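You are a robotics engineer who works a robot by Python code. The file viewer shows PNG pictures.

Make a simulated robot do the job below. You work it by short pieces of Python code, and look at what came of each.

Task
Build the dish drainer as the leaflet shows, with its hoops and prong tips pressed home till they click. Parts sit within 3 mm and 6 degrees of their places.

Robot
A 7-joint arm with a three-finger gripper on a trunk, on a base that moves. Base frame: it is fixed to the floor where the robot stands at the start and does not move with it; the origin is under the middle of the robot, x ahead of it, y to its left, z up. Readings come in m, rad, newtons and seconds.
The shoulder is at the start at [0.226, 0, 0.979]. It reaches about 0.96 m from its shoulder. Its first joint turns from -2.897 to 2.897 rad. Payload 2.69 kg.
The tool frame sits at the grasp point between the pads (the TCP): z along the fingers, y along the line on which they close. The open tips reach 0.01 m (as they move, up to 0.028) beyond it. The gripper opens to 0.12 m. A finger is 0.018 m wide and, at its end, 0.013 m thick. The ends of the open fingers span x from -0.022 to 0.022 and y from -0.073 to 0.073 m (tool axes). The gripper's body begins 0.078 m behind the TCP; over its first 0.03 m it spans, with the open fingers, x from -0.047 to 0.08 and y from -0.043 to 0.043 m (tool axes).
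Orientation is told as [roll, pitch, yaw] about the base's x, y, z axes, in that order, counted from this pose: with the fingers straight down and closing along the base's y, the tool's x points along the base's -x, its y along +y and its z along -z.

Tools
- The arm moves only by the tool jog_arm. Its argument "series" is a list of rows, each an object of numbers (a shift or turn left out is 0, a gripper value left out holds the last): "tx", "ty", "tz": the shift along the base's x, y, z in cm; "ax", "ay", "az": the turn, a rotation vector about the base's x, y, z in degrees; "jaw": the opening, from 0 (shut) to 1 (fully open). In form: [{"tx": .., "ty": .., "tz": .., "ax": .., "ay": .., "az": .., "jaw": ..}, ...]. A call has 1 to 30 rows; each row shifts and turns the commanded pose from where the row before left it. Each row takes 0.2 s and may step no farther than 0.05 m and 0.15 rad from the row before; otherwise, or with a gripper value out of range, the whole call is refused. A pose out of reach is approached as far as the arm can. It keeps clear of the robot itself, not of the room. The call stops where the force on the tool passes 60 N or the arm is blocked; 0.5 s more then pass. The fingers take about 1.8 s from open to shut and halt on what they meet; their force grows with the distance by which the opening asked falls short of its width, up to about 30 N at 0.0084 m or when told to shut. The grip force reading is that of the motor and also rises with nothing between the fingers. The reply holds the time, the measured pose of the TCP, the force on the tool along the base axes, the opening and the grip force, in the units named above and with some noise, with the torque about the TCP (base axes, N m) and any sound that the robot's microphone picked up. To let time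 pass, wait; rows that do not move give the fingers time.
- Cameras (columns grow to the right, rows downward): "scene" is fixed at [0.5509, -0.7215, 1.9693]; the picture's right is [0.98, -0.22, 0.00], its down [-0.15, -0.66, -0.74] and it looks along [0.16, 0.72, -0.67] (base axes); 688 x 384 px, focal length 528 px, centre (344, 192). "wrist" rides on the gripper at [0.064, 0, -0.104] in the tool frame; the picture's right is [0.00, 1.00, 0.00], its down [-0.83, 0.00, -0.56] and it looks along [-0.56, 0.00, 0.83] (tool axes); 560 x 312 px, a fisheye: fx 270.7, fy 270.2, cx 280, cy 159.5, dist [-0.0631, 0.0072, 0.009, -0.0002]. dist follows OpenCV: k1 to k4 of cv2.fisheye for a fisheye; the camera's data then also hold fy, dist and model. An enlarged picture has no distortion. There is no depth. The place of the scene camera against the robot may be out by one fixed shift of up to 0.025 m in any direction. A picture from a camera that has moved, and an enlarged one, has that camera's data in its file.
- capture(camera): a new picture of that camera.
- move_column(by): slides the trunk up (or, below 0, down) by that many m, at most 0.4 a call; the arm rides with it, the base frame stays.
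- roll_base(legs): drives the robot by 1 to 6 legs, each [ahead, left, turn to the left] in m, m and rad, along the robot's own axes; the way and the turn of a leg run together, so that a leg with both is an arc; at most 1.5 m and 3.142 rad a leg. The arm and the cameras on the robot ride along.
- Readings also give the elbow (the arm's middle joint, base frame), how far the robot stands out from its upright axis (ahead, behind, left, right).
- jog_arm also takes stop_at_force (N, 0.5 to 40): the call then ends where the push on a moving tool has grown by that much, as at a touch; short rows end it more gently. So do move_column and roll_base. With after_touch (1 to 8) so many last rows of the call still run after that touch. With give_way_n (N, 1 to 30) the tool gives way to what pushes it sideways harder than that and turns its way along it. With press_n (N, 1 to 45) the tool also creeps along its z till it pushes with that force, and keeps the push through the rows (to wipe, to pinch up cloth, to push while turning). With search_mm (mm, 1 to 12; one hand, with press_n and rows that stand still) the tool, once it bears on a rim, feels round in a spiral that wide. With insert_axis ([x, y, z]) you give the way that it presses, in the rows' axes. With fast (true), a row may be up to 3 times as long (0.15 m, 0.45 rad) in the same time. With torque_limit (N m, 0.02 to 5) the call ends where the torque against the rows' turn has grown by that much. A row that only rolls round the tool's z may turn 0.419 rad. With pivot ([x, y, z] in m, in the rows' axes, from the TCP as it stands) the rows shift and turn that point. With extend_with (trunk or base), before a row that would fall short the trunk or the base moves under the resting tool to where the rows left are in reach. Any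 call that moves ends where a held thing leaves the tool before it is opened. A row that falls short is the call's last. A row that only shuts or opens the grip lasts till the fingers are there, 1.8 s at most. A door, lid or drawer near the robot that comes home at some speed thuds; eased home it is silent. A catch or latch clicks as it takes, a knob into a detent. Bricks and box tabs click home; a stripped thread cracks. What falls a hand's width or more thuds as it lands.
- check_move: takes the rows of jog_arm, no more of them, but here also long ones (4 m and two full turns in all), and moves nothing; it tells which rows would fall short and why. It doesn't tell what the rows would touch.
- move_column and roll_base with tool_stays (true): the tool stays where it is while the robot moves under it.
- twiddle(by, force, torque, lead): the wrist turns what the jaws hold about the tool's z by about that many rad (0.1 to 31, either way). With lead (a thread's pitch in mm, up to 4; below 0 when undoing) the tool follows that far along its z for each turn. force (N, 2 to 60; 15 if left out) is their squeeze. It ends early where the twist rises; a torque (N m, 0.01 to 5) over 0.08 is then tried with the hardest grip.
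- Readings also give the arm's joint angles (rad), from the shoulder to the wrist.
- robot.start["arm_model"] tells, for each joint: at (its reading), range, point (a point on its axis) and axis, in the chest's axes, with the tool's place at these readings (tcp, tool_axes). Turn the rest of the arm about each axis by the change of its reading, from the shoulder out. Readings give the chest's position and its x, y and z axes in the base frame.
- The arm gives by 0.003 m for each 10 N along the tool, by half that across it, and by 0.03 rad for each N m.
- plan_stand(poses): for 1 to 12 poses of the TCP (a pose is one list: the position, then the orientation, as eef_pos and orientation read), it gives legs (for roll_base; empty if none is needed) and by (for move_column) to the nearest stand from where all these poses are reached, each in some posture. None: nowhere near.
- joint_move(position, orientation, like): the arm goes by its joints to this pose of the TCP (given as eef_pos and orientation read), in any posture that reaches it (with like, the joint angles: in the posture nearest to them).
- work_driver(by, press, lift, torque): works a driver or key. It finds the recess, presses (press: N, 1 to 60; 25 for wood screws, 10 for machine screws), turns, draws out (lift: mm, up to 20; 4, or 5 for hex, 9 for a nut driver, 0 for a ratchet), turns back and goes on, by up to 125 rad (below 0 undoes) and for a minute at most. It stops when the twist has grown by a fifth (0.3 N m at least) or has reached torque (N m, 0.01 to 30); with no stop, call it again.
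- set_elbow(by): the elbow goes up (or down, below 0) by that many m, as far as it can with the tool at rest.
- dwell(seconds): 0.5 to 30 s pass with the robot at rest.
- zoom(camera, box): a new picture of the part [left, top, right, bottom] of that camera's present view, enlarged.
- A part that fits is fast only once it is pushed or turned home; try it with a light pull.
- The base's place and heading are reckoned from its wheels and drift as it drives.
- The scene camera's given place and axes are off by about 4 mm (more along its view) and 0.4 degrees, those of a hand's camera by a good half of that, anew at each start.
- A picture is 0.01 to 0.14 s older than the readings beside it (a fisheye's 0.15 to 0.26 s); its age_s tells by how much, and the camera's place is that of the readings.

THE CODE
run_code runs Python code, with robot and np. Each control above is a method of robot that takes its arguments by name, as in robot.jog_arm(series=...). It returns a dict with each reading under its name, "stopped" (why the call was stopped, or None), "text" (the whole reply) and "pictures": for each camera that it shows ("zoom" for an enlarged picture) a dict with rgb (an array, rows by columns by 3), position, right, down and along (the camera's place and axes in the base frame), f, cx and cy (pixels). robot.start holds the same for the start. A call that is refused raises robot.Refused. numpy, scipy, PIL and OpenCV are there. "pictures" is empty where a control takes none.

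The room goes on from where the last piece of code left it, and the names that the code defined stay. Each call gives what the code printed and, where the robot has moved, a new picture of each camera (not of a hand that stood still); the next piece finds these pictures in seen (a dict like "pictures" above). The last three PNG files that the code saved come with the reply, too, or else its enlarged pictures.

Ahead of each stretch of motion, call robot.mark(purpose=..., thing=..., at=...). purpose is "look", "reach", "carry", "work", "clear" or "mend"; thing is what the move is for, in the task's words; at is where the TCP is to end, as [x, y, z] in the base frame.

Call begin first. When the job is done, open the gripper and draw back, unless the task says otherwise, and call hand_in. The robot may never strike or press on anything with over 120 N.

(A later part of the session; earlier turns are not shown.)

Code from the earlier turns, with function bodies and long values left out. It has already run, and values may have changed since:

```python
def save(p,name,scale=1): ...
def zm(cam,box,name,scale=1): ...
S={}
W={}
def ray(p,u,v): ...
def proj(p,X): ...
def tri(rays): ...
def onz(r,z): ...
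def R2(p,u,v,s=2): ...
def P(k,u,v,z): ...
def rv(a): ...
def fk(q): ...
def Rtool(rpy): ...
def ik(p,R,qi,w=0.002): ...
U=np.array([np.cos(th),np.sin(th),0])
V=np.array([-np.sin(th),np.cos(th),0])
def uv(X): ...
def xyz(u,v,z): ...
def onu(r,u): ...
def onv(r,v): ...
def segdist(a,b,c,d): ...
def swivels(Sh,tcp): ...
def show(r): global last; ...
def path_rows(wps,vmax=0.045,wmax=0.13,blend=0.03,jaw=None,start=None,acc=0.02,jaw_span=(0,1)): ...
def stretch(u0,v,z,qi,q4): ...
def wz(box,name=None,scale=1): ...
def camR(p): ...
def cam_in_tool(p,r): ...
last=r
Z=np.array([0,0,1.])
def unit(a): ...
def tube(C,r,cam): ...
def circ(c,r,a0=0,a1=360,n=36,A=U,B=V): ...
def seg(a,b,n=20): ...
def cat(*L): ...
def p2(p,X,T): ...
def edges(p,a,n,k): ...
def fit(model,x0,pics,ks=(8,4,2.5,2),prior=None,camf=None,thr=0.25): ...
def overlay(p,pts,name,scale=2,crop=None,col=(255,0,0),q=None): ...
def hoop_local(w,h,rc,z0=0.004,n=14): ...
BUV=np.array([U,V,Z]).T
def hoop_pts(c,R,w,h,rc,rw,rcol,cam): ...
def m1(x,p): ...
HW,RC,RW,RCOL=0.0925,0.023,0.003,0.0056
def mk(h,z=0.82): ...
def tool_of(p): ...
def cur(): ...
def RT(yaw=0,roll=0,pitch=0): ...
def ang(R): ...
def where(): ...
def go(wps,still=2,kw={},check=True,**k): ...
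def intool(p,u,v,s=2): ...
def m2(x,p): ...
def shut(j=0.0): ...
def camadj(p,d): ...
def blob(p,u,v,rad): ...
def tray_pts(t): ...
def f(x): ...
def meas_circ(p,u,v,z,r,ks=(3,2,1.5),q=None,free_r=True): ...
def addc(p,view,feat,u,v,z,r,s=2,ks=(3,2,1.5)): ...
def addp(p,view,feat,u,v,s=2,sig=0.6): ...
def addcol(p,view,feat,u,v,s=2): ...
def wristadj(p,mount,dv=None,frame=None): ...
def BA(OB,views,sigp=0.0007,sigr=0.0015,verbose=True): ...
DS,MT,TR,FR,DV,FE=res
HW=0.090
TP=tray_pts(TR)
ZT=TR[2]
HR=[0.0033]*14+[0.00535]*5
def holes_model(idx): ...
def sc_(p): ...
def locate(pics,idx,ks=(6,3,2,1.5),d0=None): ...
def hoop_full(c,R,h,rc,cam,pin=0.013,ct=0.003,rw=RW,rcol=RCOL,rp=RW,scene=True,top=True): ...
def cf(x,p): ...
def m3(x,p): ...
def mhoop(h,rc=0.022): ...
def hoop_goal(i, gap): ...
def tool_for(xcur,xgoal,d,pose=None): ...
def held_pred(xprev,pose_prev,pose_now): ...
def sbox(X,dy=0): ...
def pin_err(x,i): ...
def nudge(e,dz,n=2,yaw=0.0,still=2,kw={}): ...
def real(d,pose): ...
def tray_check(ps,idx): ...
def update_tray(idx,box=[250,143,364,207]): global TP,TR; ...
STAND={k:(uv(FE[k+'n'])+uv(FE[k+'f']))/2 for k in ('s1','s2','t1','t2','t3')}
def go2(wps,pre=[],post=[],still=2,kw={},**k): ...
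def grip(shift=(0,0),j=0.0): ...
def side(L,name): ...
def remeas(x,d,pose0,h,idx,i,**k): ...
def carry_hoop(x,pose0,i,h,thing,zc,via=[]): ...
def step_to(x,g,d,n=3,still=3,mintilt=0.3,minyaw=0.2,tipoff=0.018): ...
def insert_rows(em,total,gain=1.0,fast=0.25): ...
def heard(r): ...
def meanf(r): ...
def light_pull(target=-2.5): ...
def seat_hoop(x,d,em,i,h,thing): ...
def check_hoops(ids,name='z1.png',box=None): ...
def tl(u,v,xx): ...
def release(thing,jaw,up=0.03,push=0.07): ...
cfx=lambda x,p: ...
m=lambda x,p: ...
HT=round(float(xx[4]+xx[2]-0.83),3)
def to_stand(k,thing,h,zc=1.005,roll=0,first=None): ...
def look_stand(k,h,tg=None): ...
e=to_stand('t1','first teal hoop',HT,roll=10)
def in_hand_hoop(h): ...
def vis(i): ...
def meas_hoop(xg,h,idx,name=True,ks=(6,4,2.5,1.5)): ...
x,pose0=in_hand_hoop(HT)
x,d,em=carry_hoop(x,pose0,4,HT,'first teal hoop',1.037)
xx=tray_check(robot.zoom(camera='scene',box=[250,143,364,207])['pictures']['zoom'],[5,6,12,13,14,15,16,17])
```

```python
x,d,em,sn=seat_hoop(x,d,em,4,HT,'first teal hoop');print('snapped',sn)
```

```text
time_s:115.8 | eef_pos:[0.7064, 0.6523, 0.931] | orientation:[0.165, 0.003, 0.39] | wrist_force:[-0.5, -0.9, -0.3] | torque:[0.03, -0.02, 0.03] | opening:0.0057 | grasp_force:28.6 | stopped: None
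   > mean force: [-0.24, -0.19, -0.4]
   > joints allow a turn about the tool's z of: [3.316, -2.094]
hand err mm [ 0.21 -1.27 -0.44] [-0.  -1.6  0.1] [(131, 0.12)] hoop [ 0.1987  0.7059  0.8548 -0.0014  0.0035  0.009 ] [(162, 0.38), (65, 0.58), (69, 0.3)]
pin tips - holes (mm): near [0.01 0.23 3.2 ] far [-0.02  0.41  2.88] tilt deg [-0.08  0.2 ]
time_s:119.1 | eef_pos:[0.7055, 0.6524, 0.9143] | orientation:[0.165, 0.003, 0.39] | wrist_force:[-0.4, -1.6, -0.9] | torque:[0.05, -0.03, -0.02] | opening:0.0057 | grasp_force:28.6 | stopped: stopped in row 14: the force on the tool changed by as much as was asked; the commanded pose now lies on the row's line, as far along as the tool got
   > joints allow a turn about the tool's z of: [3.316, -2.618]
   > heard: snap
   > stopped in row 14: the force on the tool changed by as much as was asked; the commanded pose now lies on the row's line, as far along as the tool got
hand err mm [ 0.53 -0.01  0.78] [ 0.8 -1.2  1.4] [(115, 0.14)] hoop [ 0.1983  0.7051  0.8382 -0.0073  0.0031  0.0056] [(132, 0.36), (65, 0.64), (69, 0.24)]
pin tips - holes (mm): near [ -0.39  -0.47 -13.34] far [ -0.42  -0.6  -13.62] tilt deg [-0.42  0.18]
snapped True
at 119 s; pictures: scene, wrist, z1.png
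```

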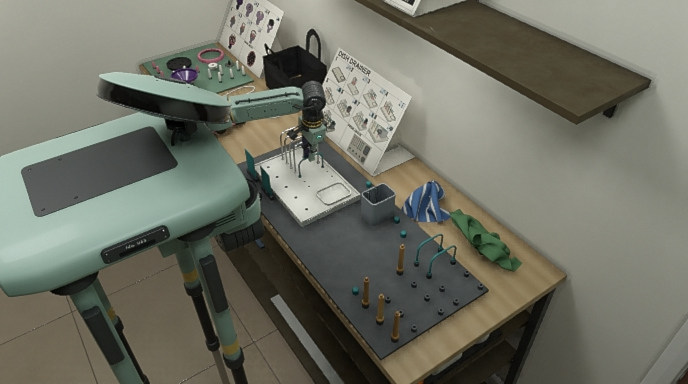

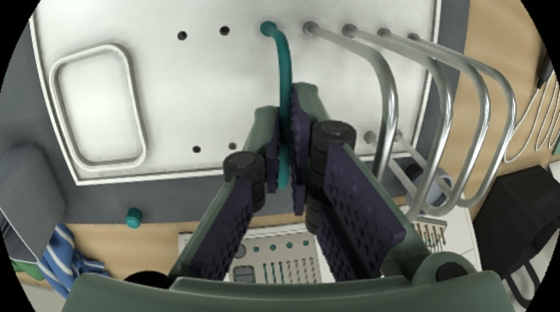

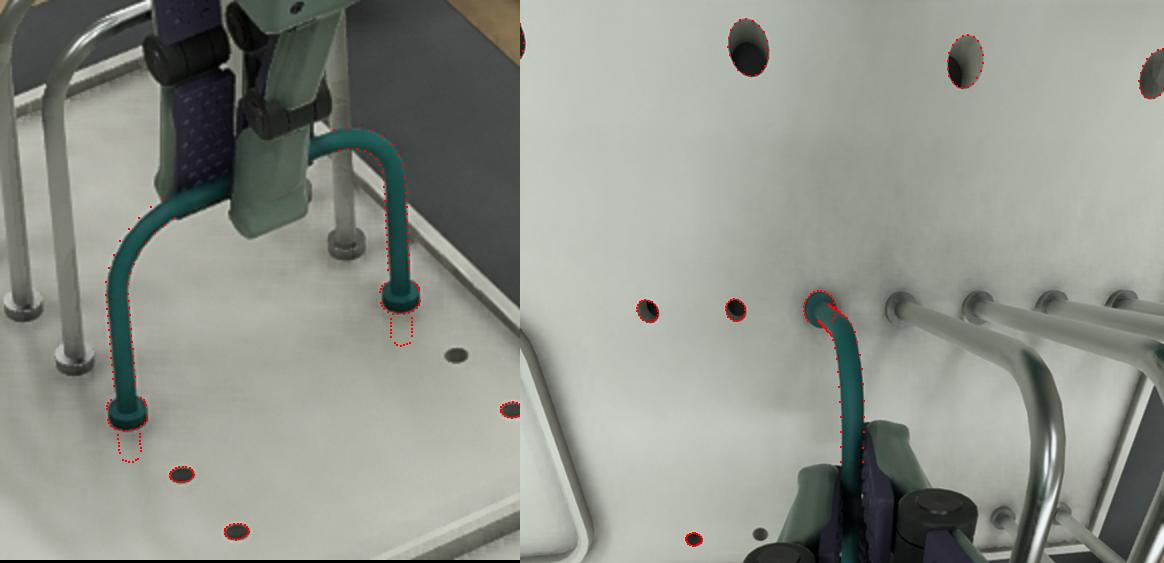

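```python
def do_hoop(k,i,thing):
    e=to_stand(k,thing,HT)
    assert np.hypot(*e)<4
    grip(e)
    x,pose0=in_hand_hoop(HT)
    assert 0.004<last['opening']<0.007
    x,d,em=carry_hoop(x,pose0,i,HT,thing,1.037)
    xx=tray_check(robot.zoom(camera='scene',box=[250,143,364,207])['pictures']['zoom'],[j for j in (6,13) if j>i]+[14,15,16,17])
    sn=False
    if np.abs(xx[:2]).max()<0.0004 and np.hypot(*em[:2])<4 and em[2]>6:
        x,d,em,sn=seat_hoop(x,d,em,i,HT,thing)
    print('snapped',sn);return x,d,em,sn
release('first teal hoop',0.105)
x,d,em,sn=do_hoop('t3',5,'second teal hoop')
```

```text
time_s:119.8 | eef_pos:[0.7055, 0.6526, 0.9144] | orientation:[0.166, 0.002, 0.384] | wrist_force:[0.3, -0.2, 0.1] | torque:[-0.03, 0.0, 0.0] | opening:0.0129 | grasp_force:0.0 | stopped: None
   > joints allow a turn about the tool's z of: [3.316, -2.618]
time_s:123.9 | eef_pos:[0.9766, 0.2239, 0.908] | orientation:[-0.004, 0.003, 0.388] | wrist_force:[0.4, -0.3, -0.3] | torque:[0.01, -0.02, 0.01] | opening:0.026 | grasp_force:0.1 | stopped: None
   > mean force: [-0.06, -0.11, -0.48]
   > joints allow a turn about the tool's z of: [4.189, -1.745]
TCP uvz [0.289  0.2063 0.9072] rpy [-0.18  0.24  0.42] | eef [0.289  0.2071 0.908 ] [-0.23  0.17  0.23] q [-0.424, 1.833, 1.503, 1.682, -1.845, -1.606, -1.283] chest z 1.024
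feet - grip point mm [-1.7  0.1] z 0.8912 [(30, 0.07)]
time_s:124.8 | eef_pos:[0.9751, 0.2248, 0.9073] | orientation:[-0.004, 0.003, 0.388] | wrist_force:[-0.7, 0.0, -0.5] | torque:[-0.01, -0.04, 0.0] | opening:0.0057 | grasp_force:25.1 | stopped: None
   > mean force: [-0.41, -0.31, -0.05]
   > joints allow a turn about the tool's z of: [4.189, -1.745]
TCP uvz [0.2893 0.2065 0.9072] rpy [-0.21  0.17  0.46] | eef [0.288  0.2085 0.9073] [-0.23  0.17  0.23] q [-0.428, 1.834, 1.501, 1.689, -1.845, -1.606, -1.285] chest z 1.024
in hand: feet - grip mm [-0.2 -0.4] roll 0.26 yaw 0.22 [(61, 0.17)]
time_s:129.1 | eef_pos:[0.7146, 0.6271, 0.9403] | orientation:[-0.006, 0.003, 0.398] | wrist_force:[-0.2, 0.1, -0.5] | torque:[0.0, 0.01, -0.03] | opening:0.0057 | grasp_force:28.7 | stopped: None
   > mean force: [-0.3, -0.14, -0.59]
   > joints allow a turn about the tool's z of: [3.316, -1.222]
TCP uvz [0.1978 0.6783 0.9397] rpy [-0.45  0.16  0.92] | eef [0.1971 0.6791 0.9403] [-0.34  0.17  0.8 ] q [-1.581, 1.812, 1.34, 1.906, -1.885, -1.7, -0.391] chest z 1.0241
hand err mm [ 0.38 -0.6   0.05] [-0.5 -1.   0.8] [(80, 0.06)] hoop [ 0.1979  0.6767  0.8639 -0.0007 -0.0013  0.0111] [(164, 0.35), (68, 0.27), (72, 0.22)]
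pin tips - holes (mm): near [-0.93 -0.02 12.15] far [-0.96  0.35 12.27] tilt deg [-0.04 -0.08]
tray shift mm, mrad [-0.05 -0.02  0.09] [(120, 0.09)]
time_s:130.4 | eef_pos:[0.7147, 0.6279, 0.9311] | orientation:[-0.007, 0.001, 0.386] | wrist_force:[-0.2, 0.4, -0.5] | torque:[0.01, 0.01, 0.0] | opening:0.0057 | grasp_force:29.2 | stopped: None
   > mean force: [0.34, 0.05, -0.81]
   > joints allow a turn about the tool's z of: [3.316, -1.396]
hand err mm [-0.88 -0.21 -0.17] [-0.9 -0.2  0.6] [(80, 0.1)] hoop [ 0.1982  0.6769  0.8547 -0.      0.0016  0.0026] [(164, 0.36), (68, 0.26), (72, 0.19)]
pin tips - holes (mm): near [-0.64  0.59  3.05] far [-0.67  0.19  2.91] tilt deg [-0.    0.09]
time_s:133.7 | eef_pos:[0.715, 0.6287, 0.9135] | orientation:[-0.007, 0.001, 0.386] | wrist_force:[-1.3, -0.1, -0.6] | torque:[0.02, -0.04, 0.02] | opening:0.0057 | grasp_force:28.4 | stopped: stopped in row 14: the force on the tool changed by as much as was asked; the commanded pose now lies on the row's line, as far along as the tool got
   > joints allow a turn about the tool's z of: [3.316, -1.571]
   > heard: snap
   > stopped in row 14: the force on the tool changed by as much as was asked; the commanded pose now lies on the row's line, as far along as the tool got
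hand err mm [ 0.29 -2.16  0.99] [-1.7 -1.   1.7] [(80, 0.16)] hoop [0.1986 0.6764 0.8382 0.0029 0.0027 0.0023] [(131, 0.32), (68, 0.24), (72, 0.21)]
pin tips - holes (mm): near [ -0.28   0.14 -13.41] far [ -0.3   -0.28 -13.65] tilt deg [0.17 0.16]
snapped True
at 134 s; pictures: scene, wrist, z1.png
```

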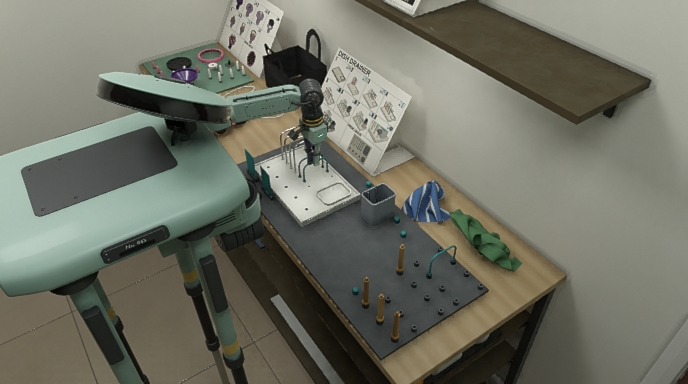

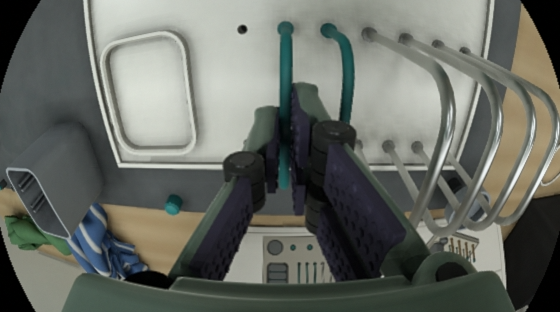

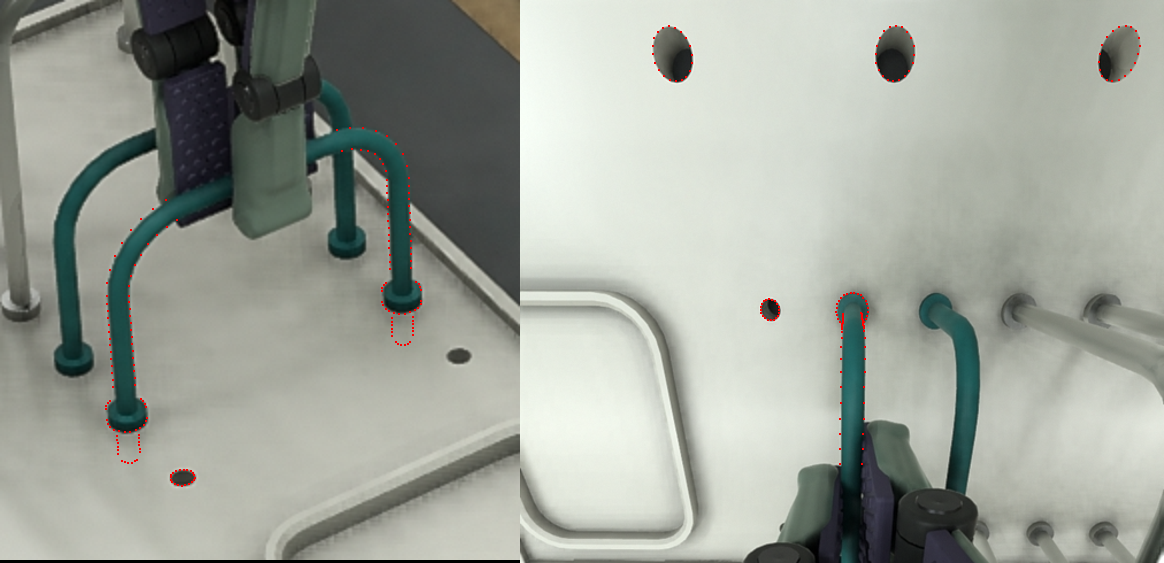

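```python
release('second teal hoop',0.13)
x,d,em,sn=do_hoop('t2',6,'third teal hoop')
```

```text
time_s:134.3 | eef_pos:[0.7161, 0.6263, 0.9144] | orientation:[-0.007, 0.001, 0.386] | wrist_force:[0.4, -0.2, -1.3] | torque:[0.04, 0.0, -0.01] | opening:0.0162 | grasp_force:0.0 | stopped: None
   > joints allow a turn about the tool's z of: [3.316, -1.571]
time_s:138.4 | eef_pos:[0.9954, 0.1755, 0.9065] | orientation:[-0.002, 0.004, 0.386] | wrist_force:[-0.2, 0.0, 0.3] | torque:[-0.01, -0.01, 0.01] | opening:0.0259 | grasp_force:0.1 | stopped: None
   > mean force: [-0.21, -0.08, -0.32]
   > joints allow a turn about the tool's z of: [4.363, -1.745]
TCP uvz [0.2877 0.1523 0.9081] rpy [-0.12  0.2   0.48] | eef [0.2883 0.1552 0.9065] [-0.11  0.23  0.12] q [-0.283, 1.852, 1.541, 1.585, -1.857, -1.593, -1.318] chest z 1.024
feet - grip point mm [0.9 0.1] z 0.8921 [(30, 0.1)]
time_s:140.0 | eef_pos:[0.9956, 0.1744, 0.9064] | orientation:[-0.002, 0.004, 0.386] | wrist_force:[0.2, 0.4, 0.1] | torque:[-0.01, 0.01, 0.0] | opening:0.0054 | grasp_force:28.9 | stopped: None
   > mean force: [0.21, 0.21, -0.12]
   > joints allow a turn about the tool's z of: [4.363, -1.745]
TCP uvz [0.2883 0.1536 0.9073] rpy [-0.14  0.19  0.41] | eef [0.2881 0.1541 0.9064] [-0.11  0.23  0.12] q [-0.283, 1.852, 1.541, 1.581, -1.855, -1.595, -1.314] chest z 1.024
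in hand: feet - grip mm [-0.8 -0.4] roll 0.19 yaw 0.29 [(60, 0.22)]
time_s:144.3 | eef_pos:[0.7278, 0.5995, 0.9378] | orientation:[-0.002, 0.004, 0.386] | wrist_force:[-0.1, 0.8, -0.4] | torque:[0.01, 0.02, 0.01] | opening:0.0054 | grasp_force:28.9 | stopped: None
   > mean force: [-0.03, 0.05, -0.5]
   > joints allow a turn about the tool's z of: [3.491, -1.396]
TCP uvz [0.1997 0.6474 0.9375] rpy [-0.07  0.1   0.39] | eef [0.199  0.6486 0.9378] [-0.11  0.23  0.12] q [-1.538, 1.782, 1.314, 1.96, -1.869, -1.724, -0.48] chest z 1.0243
hand err mm [ 0.41 -0.92  0.61] [-0.7 -0.4  0.7] [(63, 0.08)] hoop [0.1993 0.646  0.8615 0.0031 0.0003 0.0045] [(164, 0.4), (68, 0.26), (72, 0.21)]
pin tips - holes (mm): near [ 0.25 -1.36  9.78] far [ 0.22 -1.58  9.75] tilt deg [0.18 0.02]
tray shift mm, mrad [-0.05 -0.02  0.14] [(100, 0.09)]
time_s:145.6 | eef_pos:[0.7278, 0.602, 0.9311] | orientation:[-0.002, 0.004, 0.386] | wrist_force:[-0.3, -0.6, -1.3] | torque:[-0.03, 0.0, 0.02] | opening:0.0054 | grasp_force:28.8 | stopped: None
   > mean force: [-0.43, 0.03, -0.75]
   > joints allow a turn about the tool's z of: [3.491, -1.571]
hand err mm [-1.48 -0.64  0.55] [-1.5  0.4  1.1] [(60, 0.12)] hoop [ 0.1996  0.6475  0.8545  0.0011 -0.0003  0.0011] [(164, 0.33), (68, 0.29), (72, 0.19)]
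pin tips - holes (mm): near [0.54 0.24 2.74] far [ 0.51 -0.29  2.77] tilt deg [ 0.06 -0.01]
time_s:149.1 | eef_pos:[0.7269, 0.6008, 0.9136] | orientation:[-0.002, 0.004, 0.386] | wrist_force:[0.1, 1.2, -0.9] | torque:[0.03, -0.03, -0.01] | opening:0.0054 | grasp_force:28.8 | stopped: stopped in row 15: the force on the tool changed by as much as was asked; the commanded pose now lies on the row's line, as far along as the tool got
   > joints allow a turn about the tool's z of: [3.491, -1.92]
   > heard: snap
   > stopped in row 15: the force on the tool changed by as much as was asked; the commanded pose now lies on the row's line, as far along as the tool got
hand err mm [0.43 0.07 0.95] [-1.5 -0.9  0.9] [(55, 0.18)] hoop [ 0.1988  0.6475  0.8381 -0.0009  0.0043  0.0031] [(132, 0.39), (68, 0.25), (72, 0.17)]
pin tips - holes (mm): near [ -0.32   0.12 -13.45] far [ -0.35  -0.23 -13.84] tilt deg [-0.05  0.25]
snapped True
at 149 s; pictures: scene, wrist, z1.png
```

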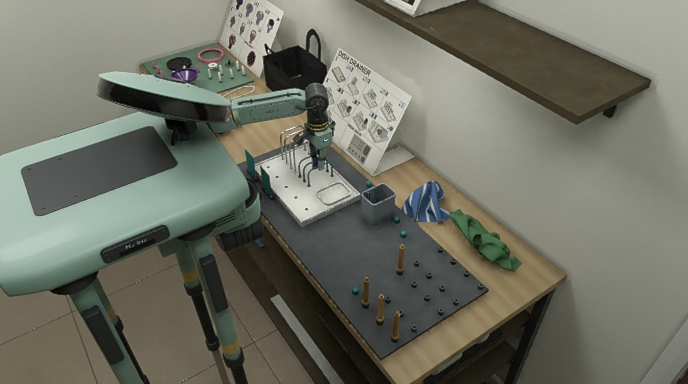

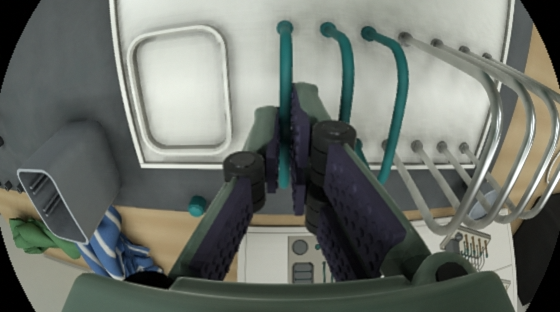

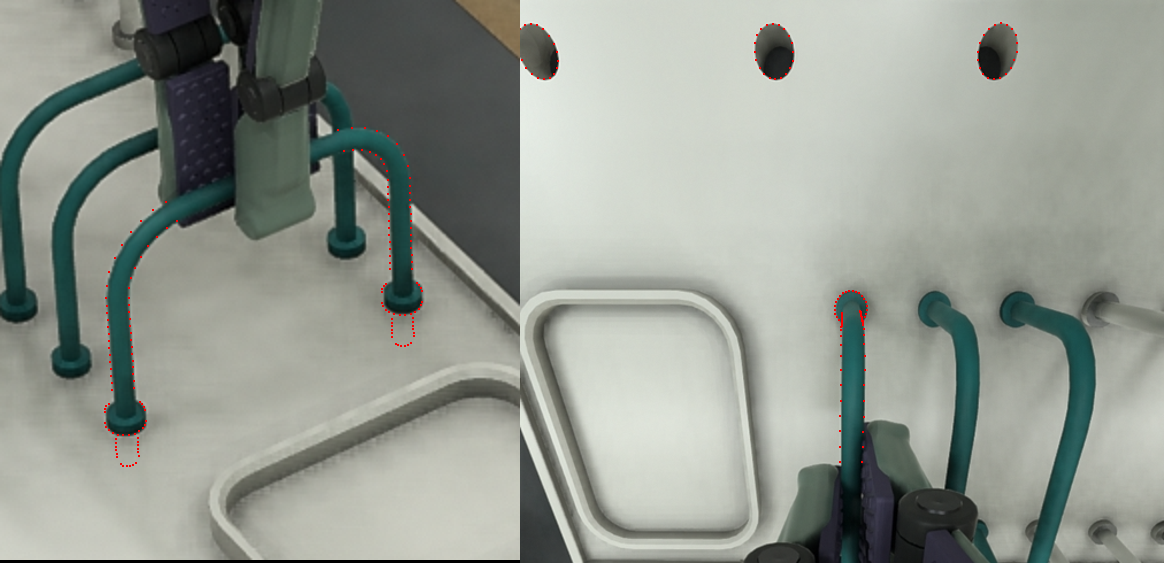

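```python
def lathe(c,R,prof,cam,rings=(),n=8):
    """prof: list of (z0,z1,r) side walls; rings: (z,r,arc) with arc 'all','near' or 'far'"""
    out=[];v_=R.T@(cam-c);a0=np.degrees(np.arctan2(v_[1],v_[0]))
    for z0,z1,r_,k in prof: out.append(tube(seg(c+R[:,2]*z0,c+R[:,2]*z1,k)[0],r_,cam))
    for z,r_,arc in rings:
        if arc=='all': out.append(circ(c+R[:,2]*z,r_,0,360,20,R[:,0],R[:,1]))
        elif arc=='near': out.append(circ(c+R[:,2]*z,r_,a0-85,a0+85,12,R[:,0],R[:,1]))
        elif arc=='far': out.append(circ(c+R[:,2]*z,r_,a0+95,a0+265,12,R[:,0],R[:,1]))
    return cat(*out)
def RR(a,b,c=0): return BUV@rv([a,b,c])
def prong_m(x,p):
    # origin: collar's lower face
    rs,hs,rst,hst,rcl=x[5:10]
    return lathe(xyz(*x[:3]),RR(x[3],x[4]),[(0.02,hs-0.003,rs,20)],np.array(p['position']),[(hs,rs,'near'),(hst-0.0007,rst,'far'),(0.0,rcl,'near')])
cfd=lambda x,p: sc_(p) if p['f']>3000 else wristadj(p,MT,DV['d'] if p is W['d2'] else DV['c'])
PR={};ims=[]
for k,sp in (('pA','h2'),('pB','h2'),('pC','h3'),('pD','h1')):
    c=uv(FE[k]);x0=[c[0],c[1],0.826,0,0,0.0063,0.094,0.0035,0.1015,0.0094]
    xx,rr=fit(prong_m,x0,[S[sp],W['d2'],W['c2']],ks=(4,2.5,1.5),camf=cfd,prior=np.r_[[0.01]*3,0.1,0.1,[0.002]*5]);PR[k]=xx;print(k,xx,rr)
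    if k in ('pA','pD'):
        q=sc_(S[sp]);cc=proj(q,xyz(c[0],c[1],0.87));ims.append(overlay(S[sp],prong_m(xx,q)[0],None,3,(cc[0]-40,cc[1]-105,cc[0]+40,cc[1]+105),q=q))
q=cfd(0,W['d2']);ims.append(overlay(W['d2'],prong_m(PR['pA'],q)[0],None,3,(330,70,530,240),q=q))
side(ims,'z1.png')
```

```text
pA [ 0.042   0.1717  0.8269 -0.0011  0.0007  0.0065  0.0924  0.0035  0.101   0.0096] [(76, 0.18), (76, 0.23), (76, 0.45)]
pB [ 0.0423  0.11    0.8269  0.0018 -0.0003  0.0067  0.0928  0.0026  0.1024  0.0099] [(76, 0.28), (76, 0.27), (76, 0.25)]
pC [ 0.0428  0.0479  0.8268  0.0013 -0.0006  0.0066  0.0926  0.0026  0.1027  0.0098] [(76, 0.26), (75, 0.26), (71, 0.28)]
pD [ 0.1879  0.2107  0.8244  0.0102 -0.0105  0.0065  0.0934  0.0033  0.1025  0.0101] [(76, 0.16), (76, 0.13), (76, 0.16)]
at 149 s; pictures: z1.png
```

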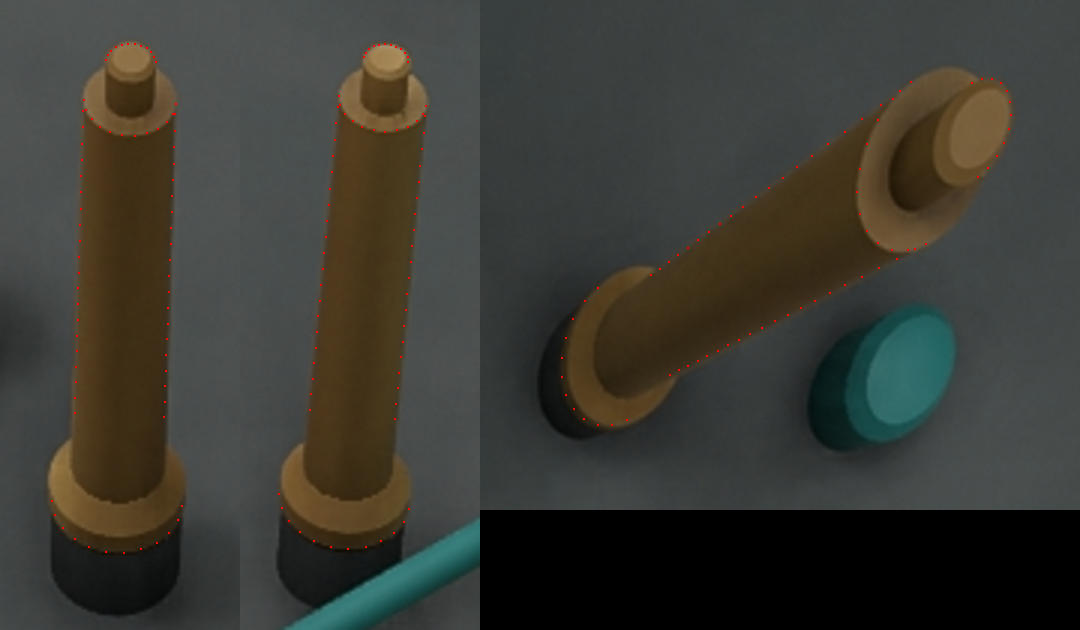

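```python
PP={'pA':(0.042,0.1717),'pB':(0.0423,0.1099),'pC':(0.0427,0.0479),'pD':(0.186,0.2091)}
def prong_pts(x,p,held=True):
    c=xyz(*x[:3]);R=RR(x[3],x[4]);cam=np.array(p['position'])
    if p['f']>3000:
        if held: return lathe(c,R,[(0.012,0.055,0.0066,14),(-0.0125,-0.009,0.005,3)],cam,[(0.0,0.0098,'near'),(-PIN,0.0044,'near')])
        return lathe(c,R,[(0.012,0.09,0.0066,20)],cam,[(0.0,0.0098,'near'),(0.0935,0.0065,'near'),(0.1013,0.0035,'far')])
    return lathe(c,R,[(0.012,0.045 if held else 0.09,0.0066,10)],cam,[(0.0,0.0098,'near'),(0.0935,0.0065,'near'),(0.1013,0.0035,'far')])
PIN=0.014
def to_prong(k,thing,zc=1.0):
    c=PP[k];t,R=cur();a=uv(t);Rg=RT(0.33);tg=xyz(c[0],c[1]-0.0007,0.925)
    robot.mark(purpose='reach',thing=thing,at=tg.tolist())
    go2([(xyz(a[0],a[1],zc),None),(xyz(c[0],c[1]-0.0007,0.985),Rg),(tg,Rg)],blend=[0.03,0.025],acc=0.014,jaw=0.25,jaw_span=(0.3,1))
    pw=wz([220,20,350,200]);q=wristadj(pw,MT);t,R=tool_of(pw)
    m=lambda x,p: prong_pts([x[0],x[1],0.826,0,0],p,False)
    x,rr=fit(m,c,[pw],ks=(10,6,3,2),camf=lambda x,p:q)
    overlay(pw,m(x,q)[0],'z1.png',1.2,q=q)
    e=(x[:2]-uv(t+R@[0,0.0007,0.015])[:2])*1000;print('prong - grip mm',e.round(1),rr);return e
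release('third teal hoop',0.13)
e=to_prong('pA','first prong',zc=0.985)
```

```text
time_s:149.8 | eef_pos:[0.7272, 0.6003, 0.9135] | orientation:[-0.002, 0.002, 0.386] | wrist_force:[-0.8, 0.9, 0.0] | torque:[-0.01, -0.01, 0.01] | opening:0.0159 | grasp_force:0.0 | stopped: None
   > joints allow a turn about the tool's z of: [3.491, -1.92]
time_s:153.7 | eef_pos:[0.7583, 0.1002, 0.9219] | orientation:[-0.003, 0.004, 0.386] | wrist_force:[0.4, 0.0, -0.2] | torque:[0.0, 0.02, 0.02] | opening:0.0302 | grasp_force:0.0 | stopped: None
   > mean force: [0.14, 0.32, -0.45]
   > joints allow a turn about the tool's z of: [5.061, -1.047]
TCP uvz [0.0412 0.1723 0.9228] rpy [-0.26  0.19  0.37] | eef [0.0403 0.1742 0.9219] [-0.17  0.23  0.12] q [-0.36, 1.892, 1.297, 2.283, -1.991, -1.555, -1.972] chest z 1.0262
prong - grip mm [ 1.2 -0.7] [(56, 0.3)]
at 154 s; pictures: scene, wrist, z1.png
```

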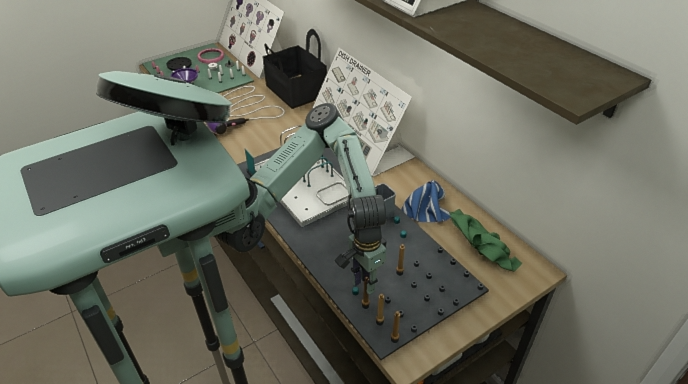

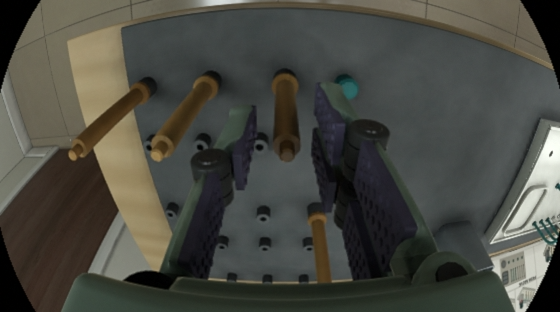

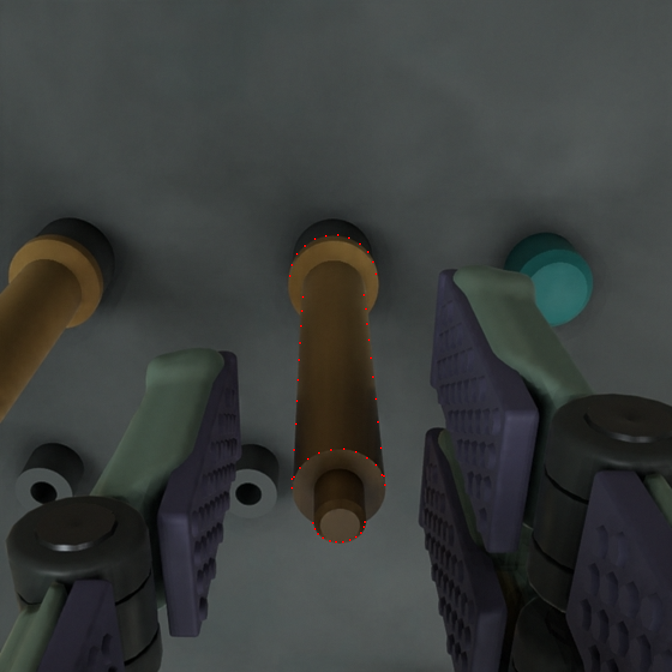

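```python
def prong_goal(j,gap): 
    c=uv(TP[j]);return np.array([c[0],c[1],ZT+PIN+gap,0,0,0])
def in_hand_prong():
    pw=wz([235,30,335,190]);q=wristadj(pw,MT);t,R=tool_of(pw);a=uv(t+R@[0,0.0007,0.015])
    m=lambda x,p: prong_pts([x[0],x[1],0.826,x[2],x[3]],p)
    x,rr=fit(m,[a[0],a[1],0,0],[pw],ks=(10,6,3,2),camf=lambda x,p:q,prior=np.array([0.003,0.003,0.03,0.03]))
    print('in hand',((x[:2]-a[:2])*1000).round(1),np.degrees(x[2:]).round(2),rr)
    return np.array([x[0],x[1],0.826,x[2],x[3],0]),(t,R)
def collars(ids):
    return cat(*[circ(TP[i]+Z*0.0042,0.0055,n=20) for i in ids])
def loc_model(idx,extra=None):
    M=cat(*[circ(TP[i],HR[i],n=24) for i in idx]+([extra] if extra is not None else []));return lambda x,p:M
def rim_lines():
    return None
def locate2(pics,m,ks=(7,4,2,1.5)):
    return fit(m,np.zeros(6),pics,ks=ks,camf=lambda x,p:wristadj(p,MT,x),prior=np.r_[[0.002]*3,[0.003]*3])
def meas_prong(xg,j,ks=(7,4,2.5,1.5)):
    pw=wz([130,10,400,190]);pn=wz([235,30,335,190]);ps=robot.zoom(camera='scene',box=sbox(xyz(*xg[:3])+Z*0.03))['pictures']['zoom']
    lm=loc_model([k for k in range(j,19) if k-j<3])
    d,rr=locate2([pw,pn],lm)
    cf=lambda x,p: sc_(p) if p['f']>3000 else wristadj(p,MT,d)
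    x0=np.array(xg[:5],float);x0[:3]+=BUV.T@(d[:3]+np.cross(d[3:],xyz(*xg[:3])-tool_of(pw)[0]))
    x,r2=fit(prong_pts,x0,[ps,pn],ks=ks,camf=cf,prior=np.r_[[0.01]*3,[0.05]*2])
    em=BUV.T@(xyz(*x[:3])-RR(x[3],x[4])[:,2]*PIN-TP[j])*1000
    print('hand err mm',(BUV.T@d[:3]*1000).round(2),(BUV.T@d[3:]*1000).round(1),rr,r2,'pin - hole mm',em.round(2),'tilt',np.degrees(x[3:5]).round(2))
    hm=lm(0,0)[0]
    q=cf(x,ps);c=proj(q,xyz(*x[:3])+Z*0.03);A=overlay(ps,np.r_[prong_pts(x,q)[0],hm],None,2.6,(c[0]-80,c[1]-105,c[0]+80,c[1]+110),q=q)
    q=cf(x,pn);B=overlay(pn,np.r_[prong_pts(x,q)[0],hm],None,1,(100,0,460,560),q=q)
    side([A,B],'z1.png');global lastpics;lastpics=(pw,pn,ps)
    return np.r_[x,0],d,em
def tool_for2(xcur,xgoal,d,pose):
    g=np.array(xgoal,float);g[5]=xcur[5];return tool_for(xcur,g,d,pose)
def carry_prong(x,pose0,j,thing,zc=0.977,via=[]):
    t1,R1=tool_for2(x,prong_goal(j,0.010),np.zeros(6),pose0);a=uv(pose0[0]);b=uv(t1)
    robot.mark(purpose='carry',thing=thing,at=(t1-Z*0.024).tolist())
    go2([(xyz(a[0],a[1],zc),None)]+[(xyz(*w_),None) for w_ in via]+[(xyz(b[0],0.47,zc),R1),(xyz(b[0],b[1],zc+0.005),R1),(t1,R1)],blend=[0.022]+[0.04]*len(via)+[0.06,0.02],acc=0.014,still=3)
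    return meas_prong(held_pred(x,pose0,cur()),j)
grip(e)
x,pose0=in_hand_prong()
assert 0.009<last['opening']<0.014
x,d,em=carry_prong(x,pose0,14,'first prong')
```

```text
time_s:154.6 | eef_pos:[0.76, 0.1, 0.9217] | orientation:[-0.003, 0.004, 0.388] | wrist_force:[0.8, 1.3, 0.1] | torque:[0.03, 0.01, -0.02] | opening:0.0115 | grasp_force:28.3 | stopped: None
   > mean force: [0.27, -0.05, -0.01]
   > joints allow a turn about the tool's z of: [5.061, -1.047]
TCP uvz [0.0421 0.171  0.9213] rpy [-0.11  0.2   0.42] | eef [0.0418 0.1734 0.9217] [-0.17  0.23  0.23] q [-0.358, 1.89, 1.299, 2.276, -1.99, -1.557, -1.969] chest z 1.0262
in hand [ 0.1 -0.3] [ 0.31 -1.07] [(53, 0.42)]
time_s:159.1 | eef_pos:[0.5658, 0.7118, 0.9549] | orientation:[-0.005, 0.019, 0.386] | wrist_force:[0.0, -0.3, -0.9] | torque:[0.03, 0.01, -0.02] | opening:0.0115 | grasp_force:29.8 | stopped: None
   > mean force: [0.1, 0.23, -0.06]
   > joints allow a turn about the tool's z of: [2.967, -1.047]
TCP uvz [0.0915 0.8114 0.9552] rpy [-0.32  1.06  0.3 ] | eef [0.0909 0.8134 0.9549] [-0.29  1.09  0.12] q [-1.908, 1.833, 1.337, 1.82, -1.89, -1.744, 0.024] chest z 1.0242
hand err mm [ 0.28 -0.42  0.35] [-0.7 -0.1  0.8] [(60, 0.15), (34, 0.16)] [(58, 0.2), (54, 0.22)] pin - hole mm [-0.84 -0.21 11.78] tilt [-0.28  0.81]
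at 159 s; pictures: scene, wrist, z1.png
```

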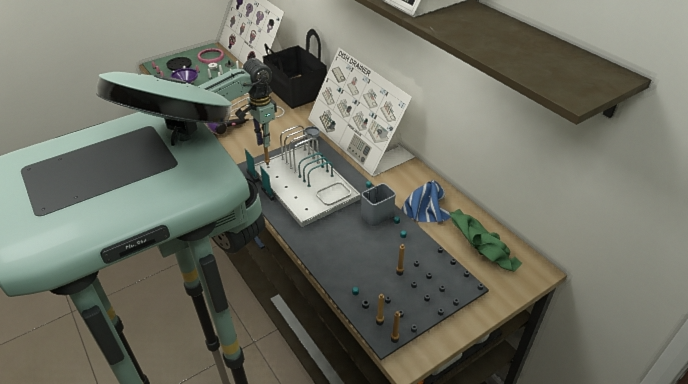

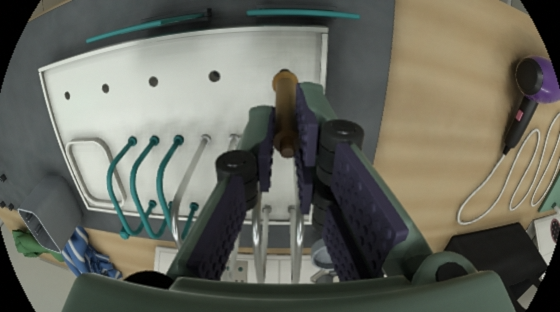

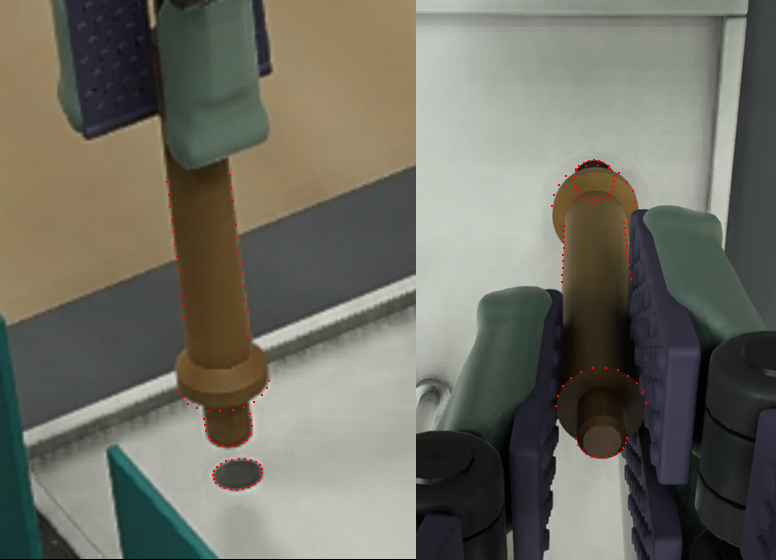

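```python
pw,pn,ps=lastpics
cf=lambda x,p: sc_(p) if p['f']>3000 else wristadj(p,MT,d)
def mm(x,p):
    c=xyz(*x[:3]);R=RR(x[3],x[4]);cam=np.array(p['position'])
    if p['f']>3000: return lathe(c,R,[(0.012,0.055,0.0066,14),(-x[5]+0.0015,-x[5]+0.005,x[7],3)],cam,[(0.0,0.0098,'near'),(-x[5],x[7]-0.0006,'near')])
    return lathe(c,R,[(0.012,0.045,0.0066,10)],cam,[(0.0,0.0098,'near'),(x[6],0.0065,'near'),(x[6]+0.0078,0.0035,'far')])
xx,rr=fit(mm,np.r_[x[:5]+[0,0,0.0018,0,0],0.016,0.0935,0.005],[ps,pn],ks=(4,2.5,1.5),camf=cf,prior=np.r_[[0.01]*3,[0.05]*2,[0.005]*3]);print(xx,rr,x)
q=cf(x,ps);c=proj(q,xyz(*x[:3])+Z*0.01);A=overlay(ps,mm(xx,q)[0],None,5,(c[0]-40,c[1]-60,c[0]+40,c[1]+60),q=q)
q=cf(x,pn);B=overlay(pn,mm(xx,q)[0],None,1.7,(190,130,380,480),q=q);side([A,B],'z1.png')
print(uv(real(d,cur())[0]),ang(real(d,cur())[1]))
```

```text
[ 0.0892  0.8107  0.8608 -0.0047  0.0141  0.0155  0.0923  0.0049] [(58, 0.11), (54, 0.3)] [ 0.0892  0.8107  0.8595 -0.0048  0.0141  0.    ]
[0.0918 0.811  0.9556] [-0.3607  1.0546  0.3499]
at 159 s; pictures: z1.png
```

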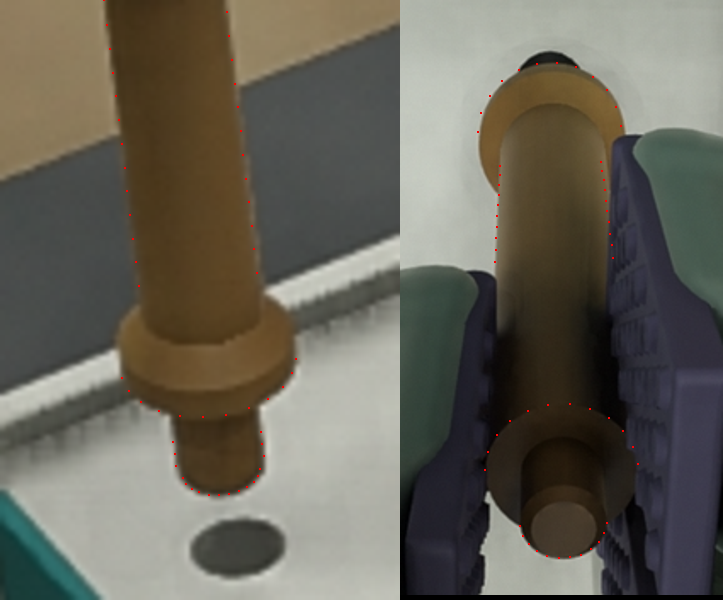

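```python
PIN=0.0152
def prong_pts(x,p,held=True):
    c=xyz(*x[:3]);R=RR(x[3],x[4]);cam=np.array(p['position'])
    if p['f']>3000:
        if held: return lathe(c,R,[(0.012,0.055,0.0066,14),(-PIN+0.0015,-PIN+0.005,0.0049,3)],cam,[(0.0,0.0098,'near'),(-PIN,0.0043,'near')])
        return lathe(c,R,[(0.012,0.088,0.0066,20)],cam,[(0.0,0.0098,'near'),(0.0922,0.0065,'near'),(0.1,0.0035,'far')])
    return lathe(c,R,[(0.012,0.045 if held else 0.088,0.0066,10)],cam,[(0.0,0.0098,'near'),(0.0922,0.0065,'near'),(0.1,0.0035,'far')])
def reprong(x,d,pose0,j): return meas_prong(held_pred(x,real(d,pose0),cur()),j,ks=(5,3,2,1.5))
def seat_prong(x,d,j,thing):
    g=prong_goal(j,0.003);g[5]=x[5]
    pose0=step_to(x,g,d,tipoff=PIN)
    x,d,em=reprong(x,d,pose0,j)
    if np.hypot(*em[:2])>1.6 or em[2]<0.5: return x,d,em
    robot.mark(purpose='work',thing=thing,at=(cur()[0]-Z*(em[2]+15)/1000).tolist())
    pose0=cur()
    r=show(robot.jog_arm(series=insert_rows(em,em[2]+15+5),stop_at_force=5))
    return reprong(x,d,pose0,j)
x=np.r_[xx[:5],0]
x,d,em=seat_prong(x,d,14,'first prong')
```

```text
time_s:160.4 | eef_pos:[0.5668, 0.7107, 0.9462] | orientation:[-0.009, 0.014, 0.388] | wrist_force:[-0.2, -0.1, 0.0] | torque:[-0.01, -0.04, -0.02] | opening:0.0115 | grasp_force:29.6 | stopped: None
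   > mean force: [-0.08, 0.01, 0.1]
   > joints allow a turn about the tool's z of: [2.967, -1.222]
hand err mm [ 0.68 -0.38 -0.09] [-0.3 -0.1 -0. ] [(59, 0.11), (33, 0.23)] [(58, 0.26), (54, 0.29)] pin - hole mm [ 0.43 -1.    2.18] tilt [-0.58  0.51]
time_s:162.1 | eef_pos:[0.5654, 0.7135, 0.9443] | orientation:[-0.002, 0.006, 0.387] | wrist_force:[-0.2, 0.5, 0.6] | torque:[0.03, 0.02, 0.0] | opening:0.0115 | grasp_force:29.9 | stopped: stopped in row 6: the force on the tool changed by as much as was asked; the commanded pose now lies on the row's line, as far along as the tool got
   > joints allow a turn about the tool's z of: [2.967, -1.222]
   > stopped in row 6: the force on the tool changed by as much as was asked; the commanded pose now lies on the row's line, as far along as the tool got
hand err mm [-1.18 -1.02 -0.43] [-0.4  0.4 -0.2] [(58, 0.12), (32, 0.21)] [(58, 0.24), (54, 0.27)] pin - hole mm [0.78 1.07 0.81] tilt [-0.23  0.09]
at 162 s; pictures: scene, wrist, z1.png
```

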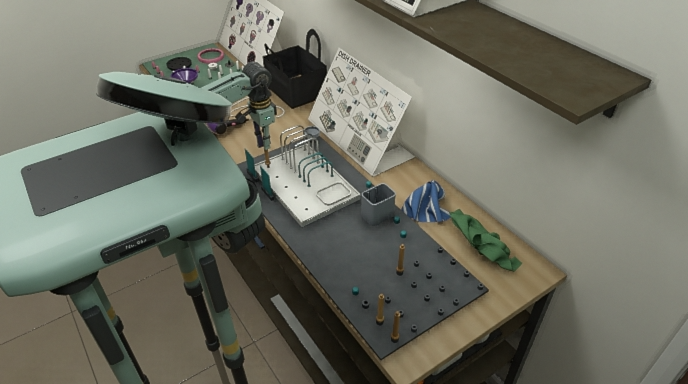

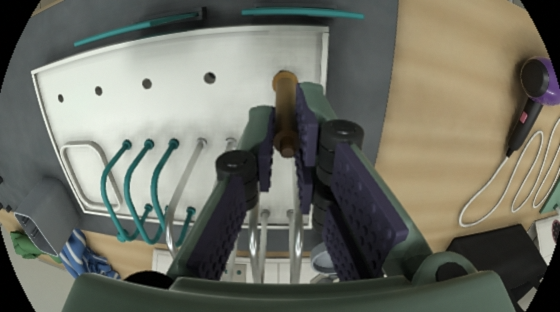

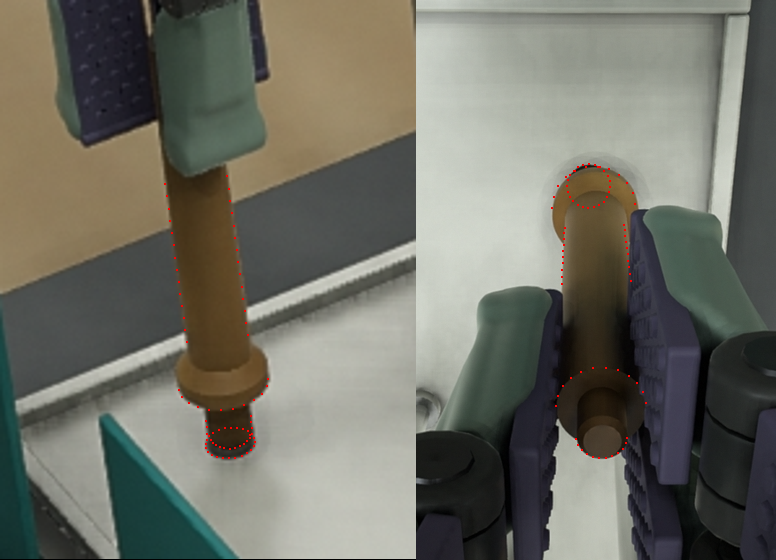

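```python
pose0=cur()
d1=(-em[0]*U-em[1]*V)*1.15/10
rows=[dict(tx=float(d1[0]),ty=float(d1[1])),{'tx':0.0}]+[dict(tz=-0.1)]*4+[dict(tz=-0.25)]*3+[dict(tz=-0.12)]*8
r=show(robot.jog_arm(series=rows,stop_at_force=5))
x,d,em=reprong(x,d,pose0,14)
```

```text
time_s:165.7 | eef_pos:[0.5662, 0.7111, 0.929] | orientation:[-0.002, 0.006, 0.387] | wrist_force:[0.4, -0.5, 1.6] | torque:[0.04, -0.01, 0.02] | opening:0.0112 | grasp_force:30.4 | stopped: stopped in row 16: the force on the tool changed by as much as was asked; the commanded pose now lies on the row's line, as far along as the tool got
   > joints allow a turn about the tool's z of: [2.967, -1.571]
   > stopped in row 16: the force on the tool changed by as much as was asked; the commanded pose now lies on the row's line, as far along as the tool got
hand err mm [-0.63 -0.77  0.45] [-1.1  0.1  1.3] [(62, 0.12), (21, 0.1)] [(42, 0.3), (53, 0.31)] pin - hole mm [  0.04  -0.06 -14.92] tilt [-0.26 -0.03]
at 166 s; pictures: scene, wrist, z1.png
```

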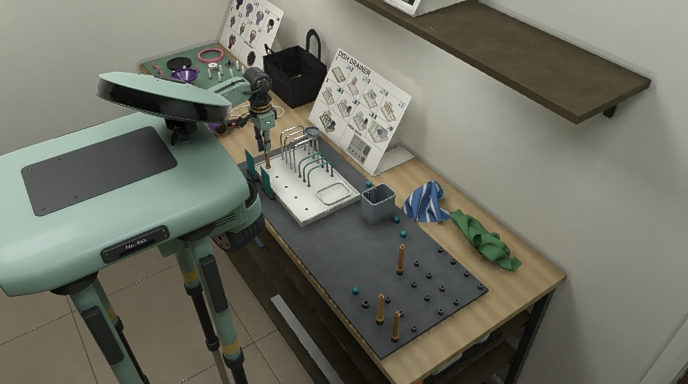

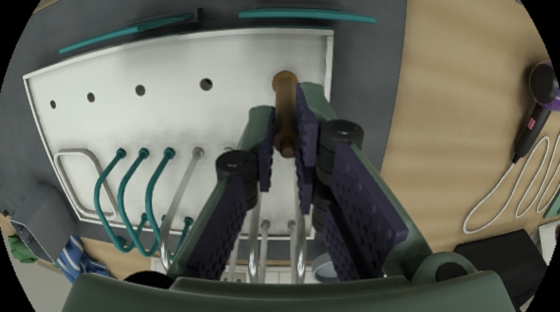

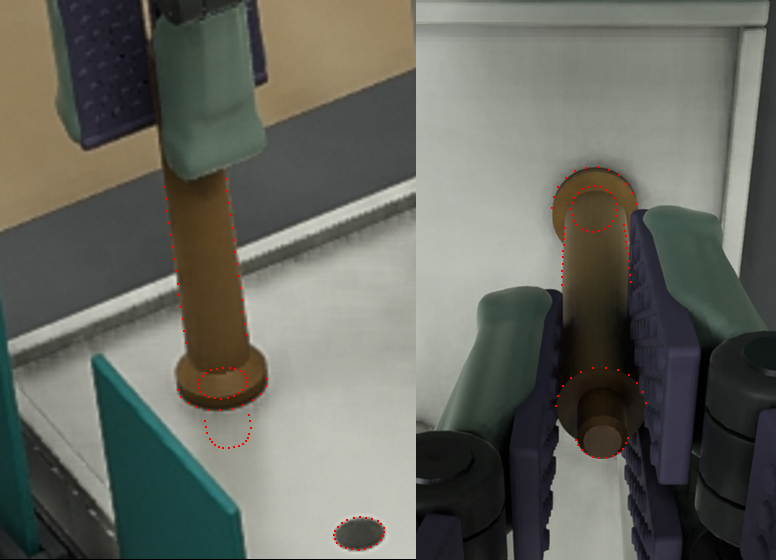

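```python
pa=robot.zoom(camera='scene',box=[372,96,408,124])['pictures']['zoom']
pb=robot.zoom(camera='scene',box=[338,72,378,110])['pictures']['zoom']
print(pa['f'],pa['rgb'].shape)
side([overlay(pa,None,None,1.8,(130,0,560,384)),overlay(pb,None,None,1.8,(170,0,540,384))],'z1.png')
```

```text
7234.5 (384, 688, 3)
at 166 s; pictures: z1.png
```

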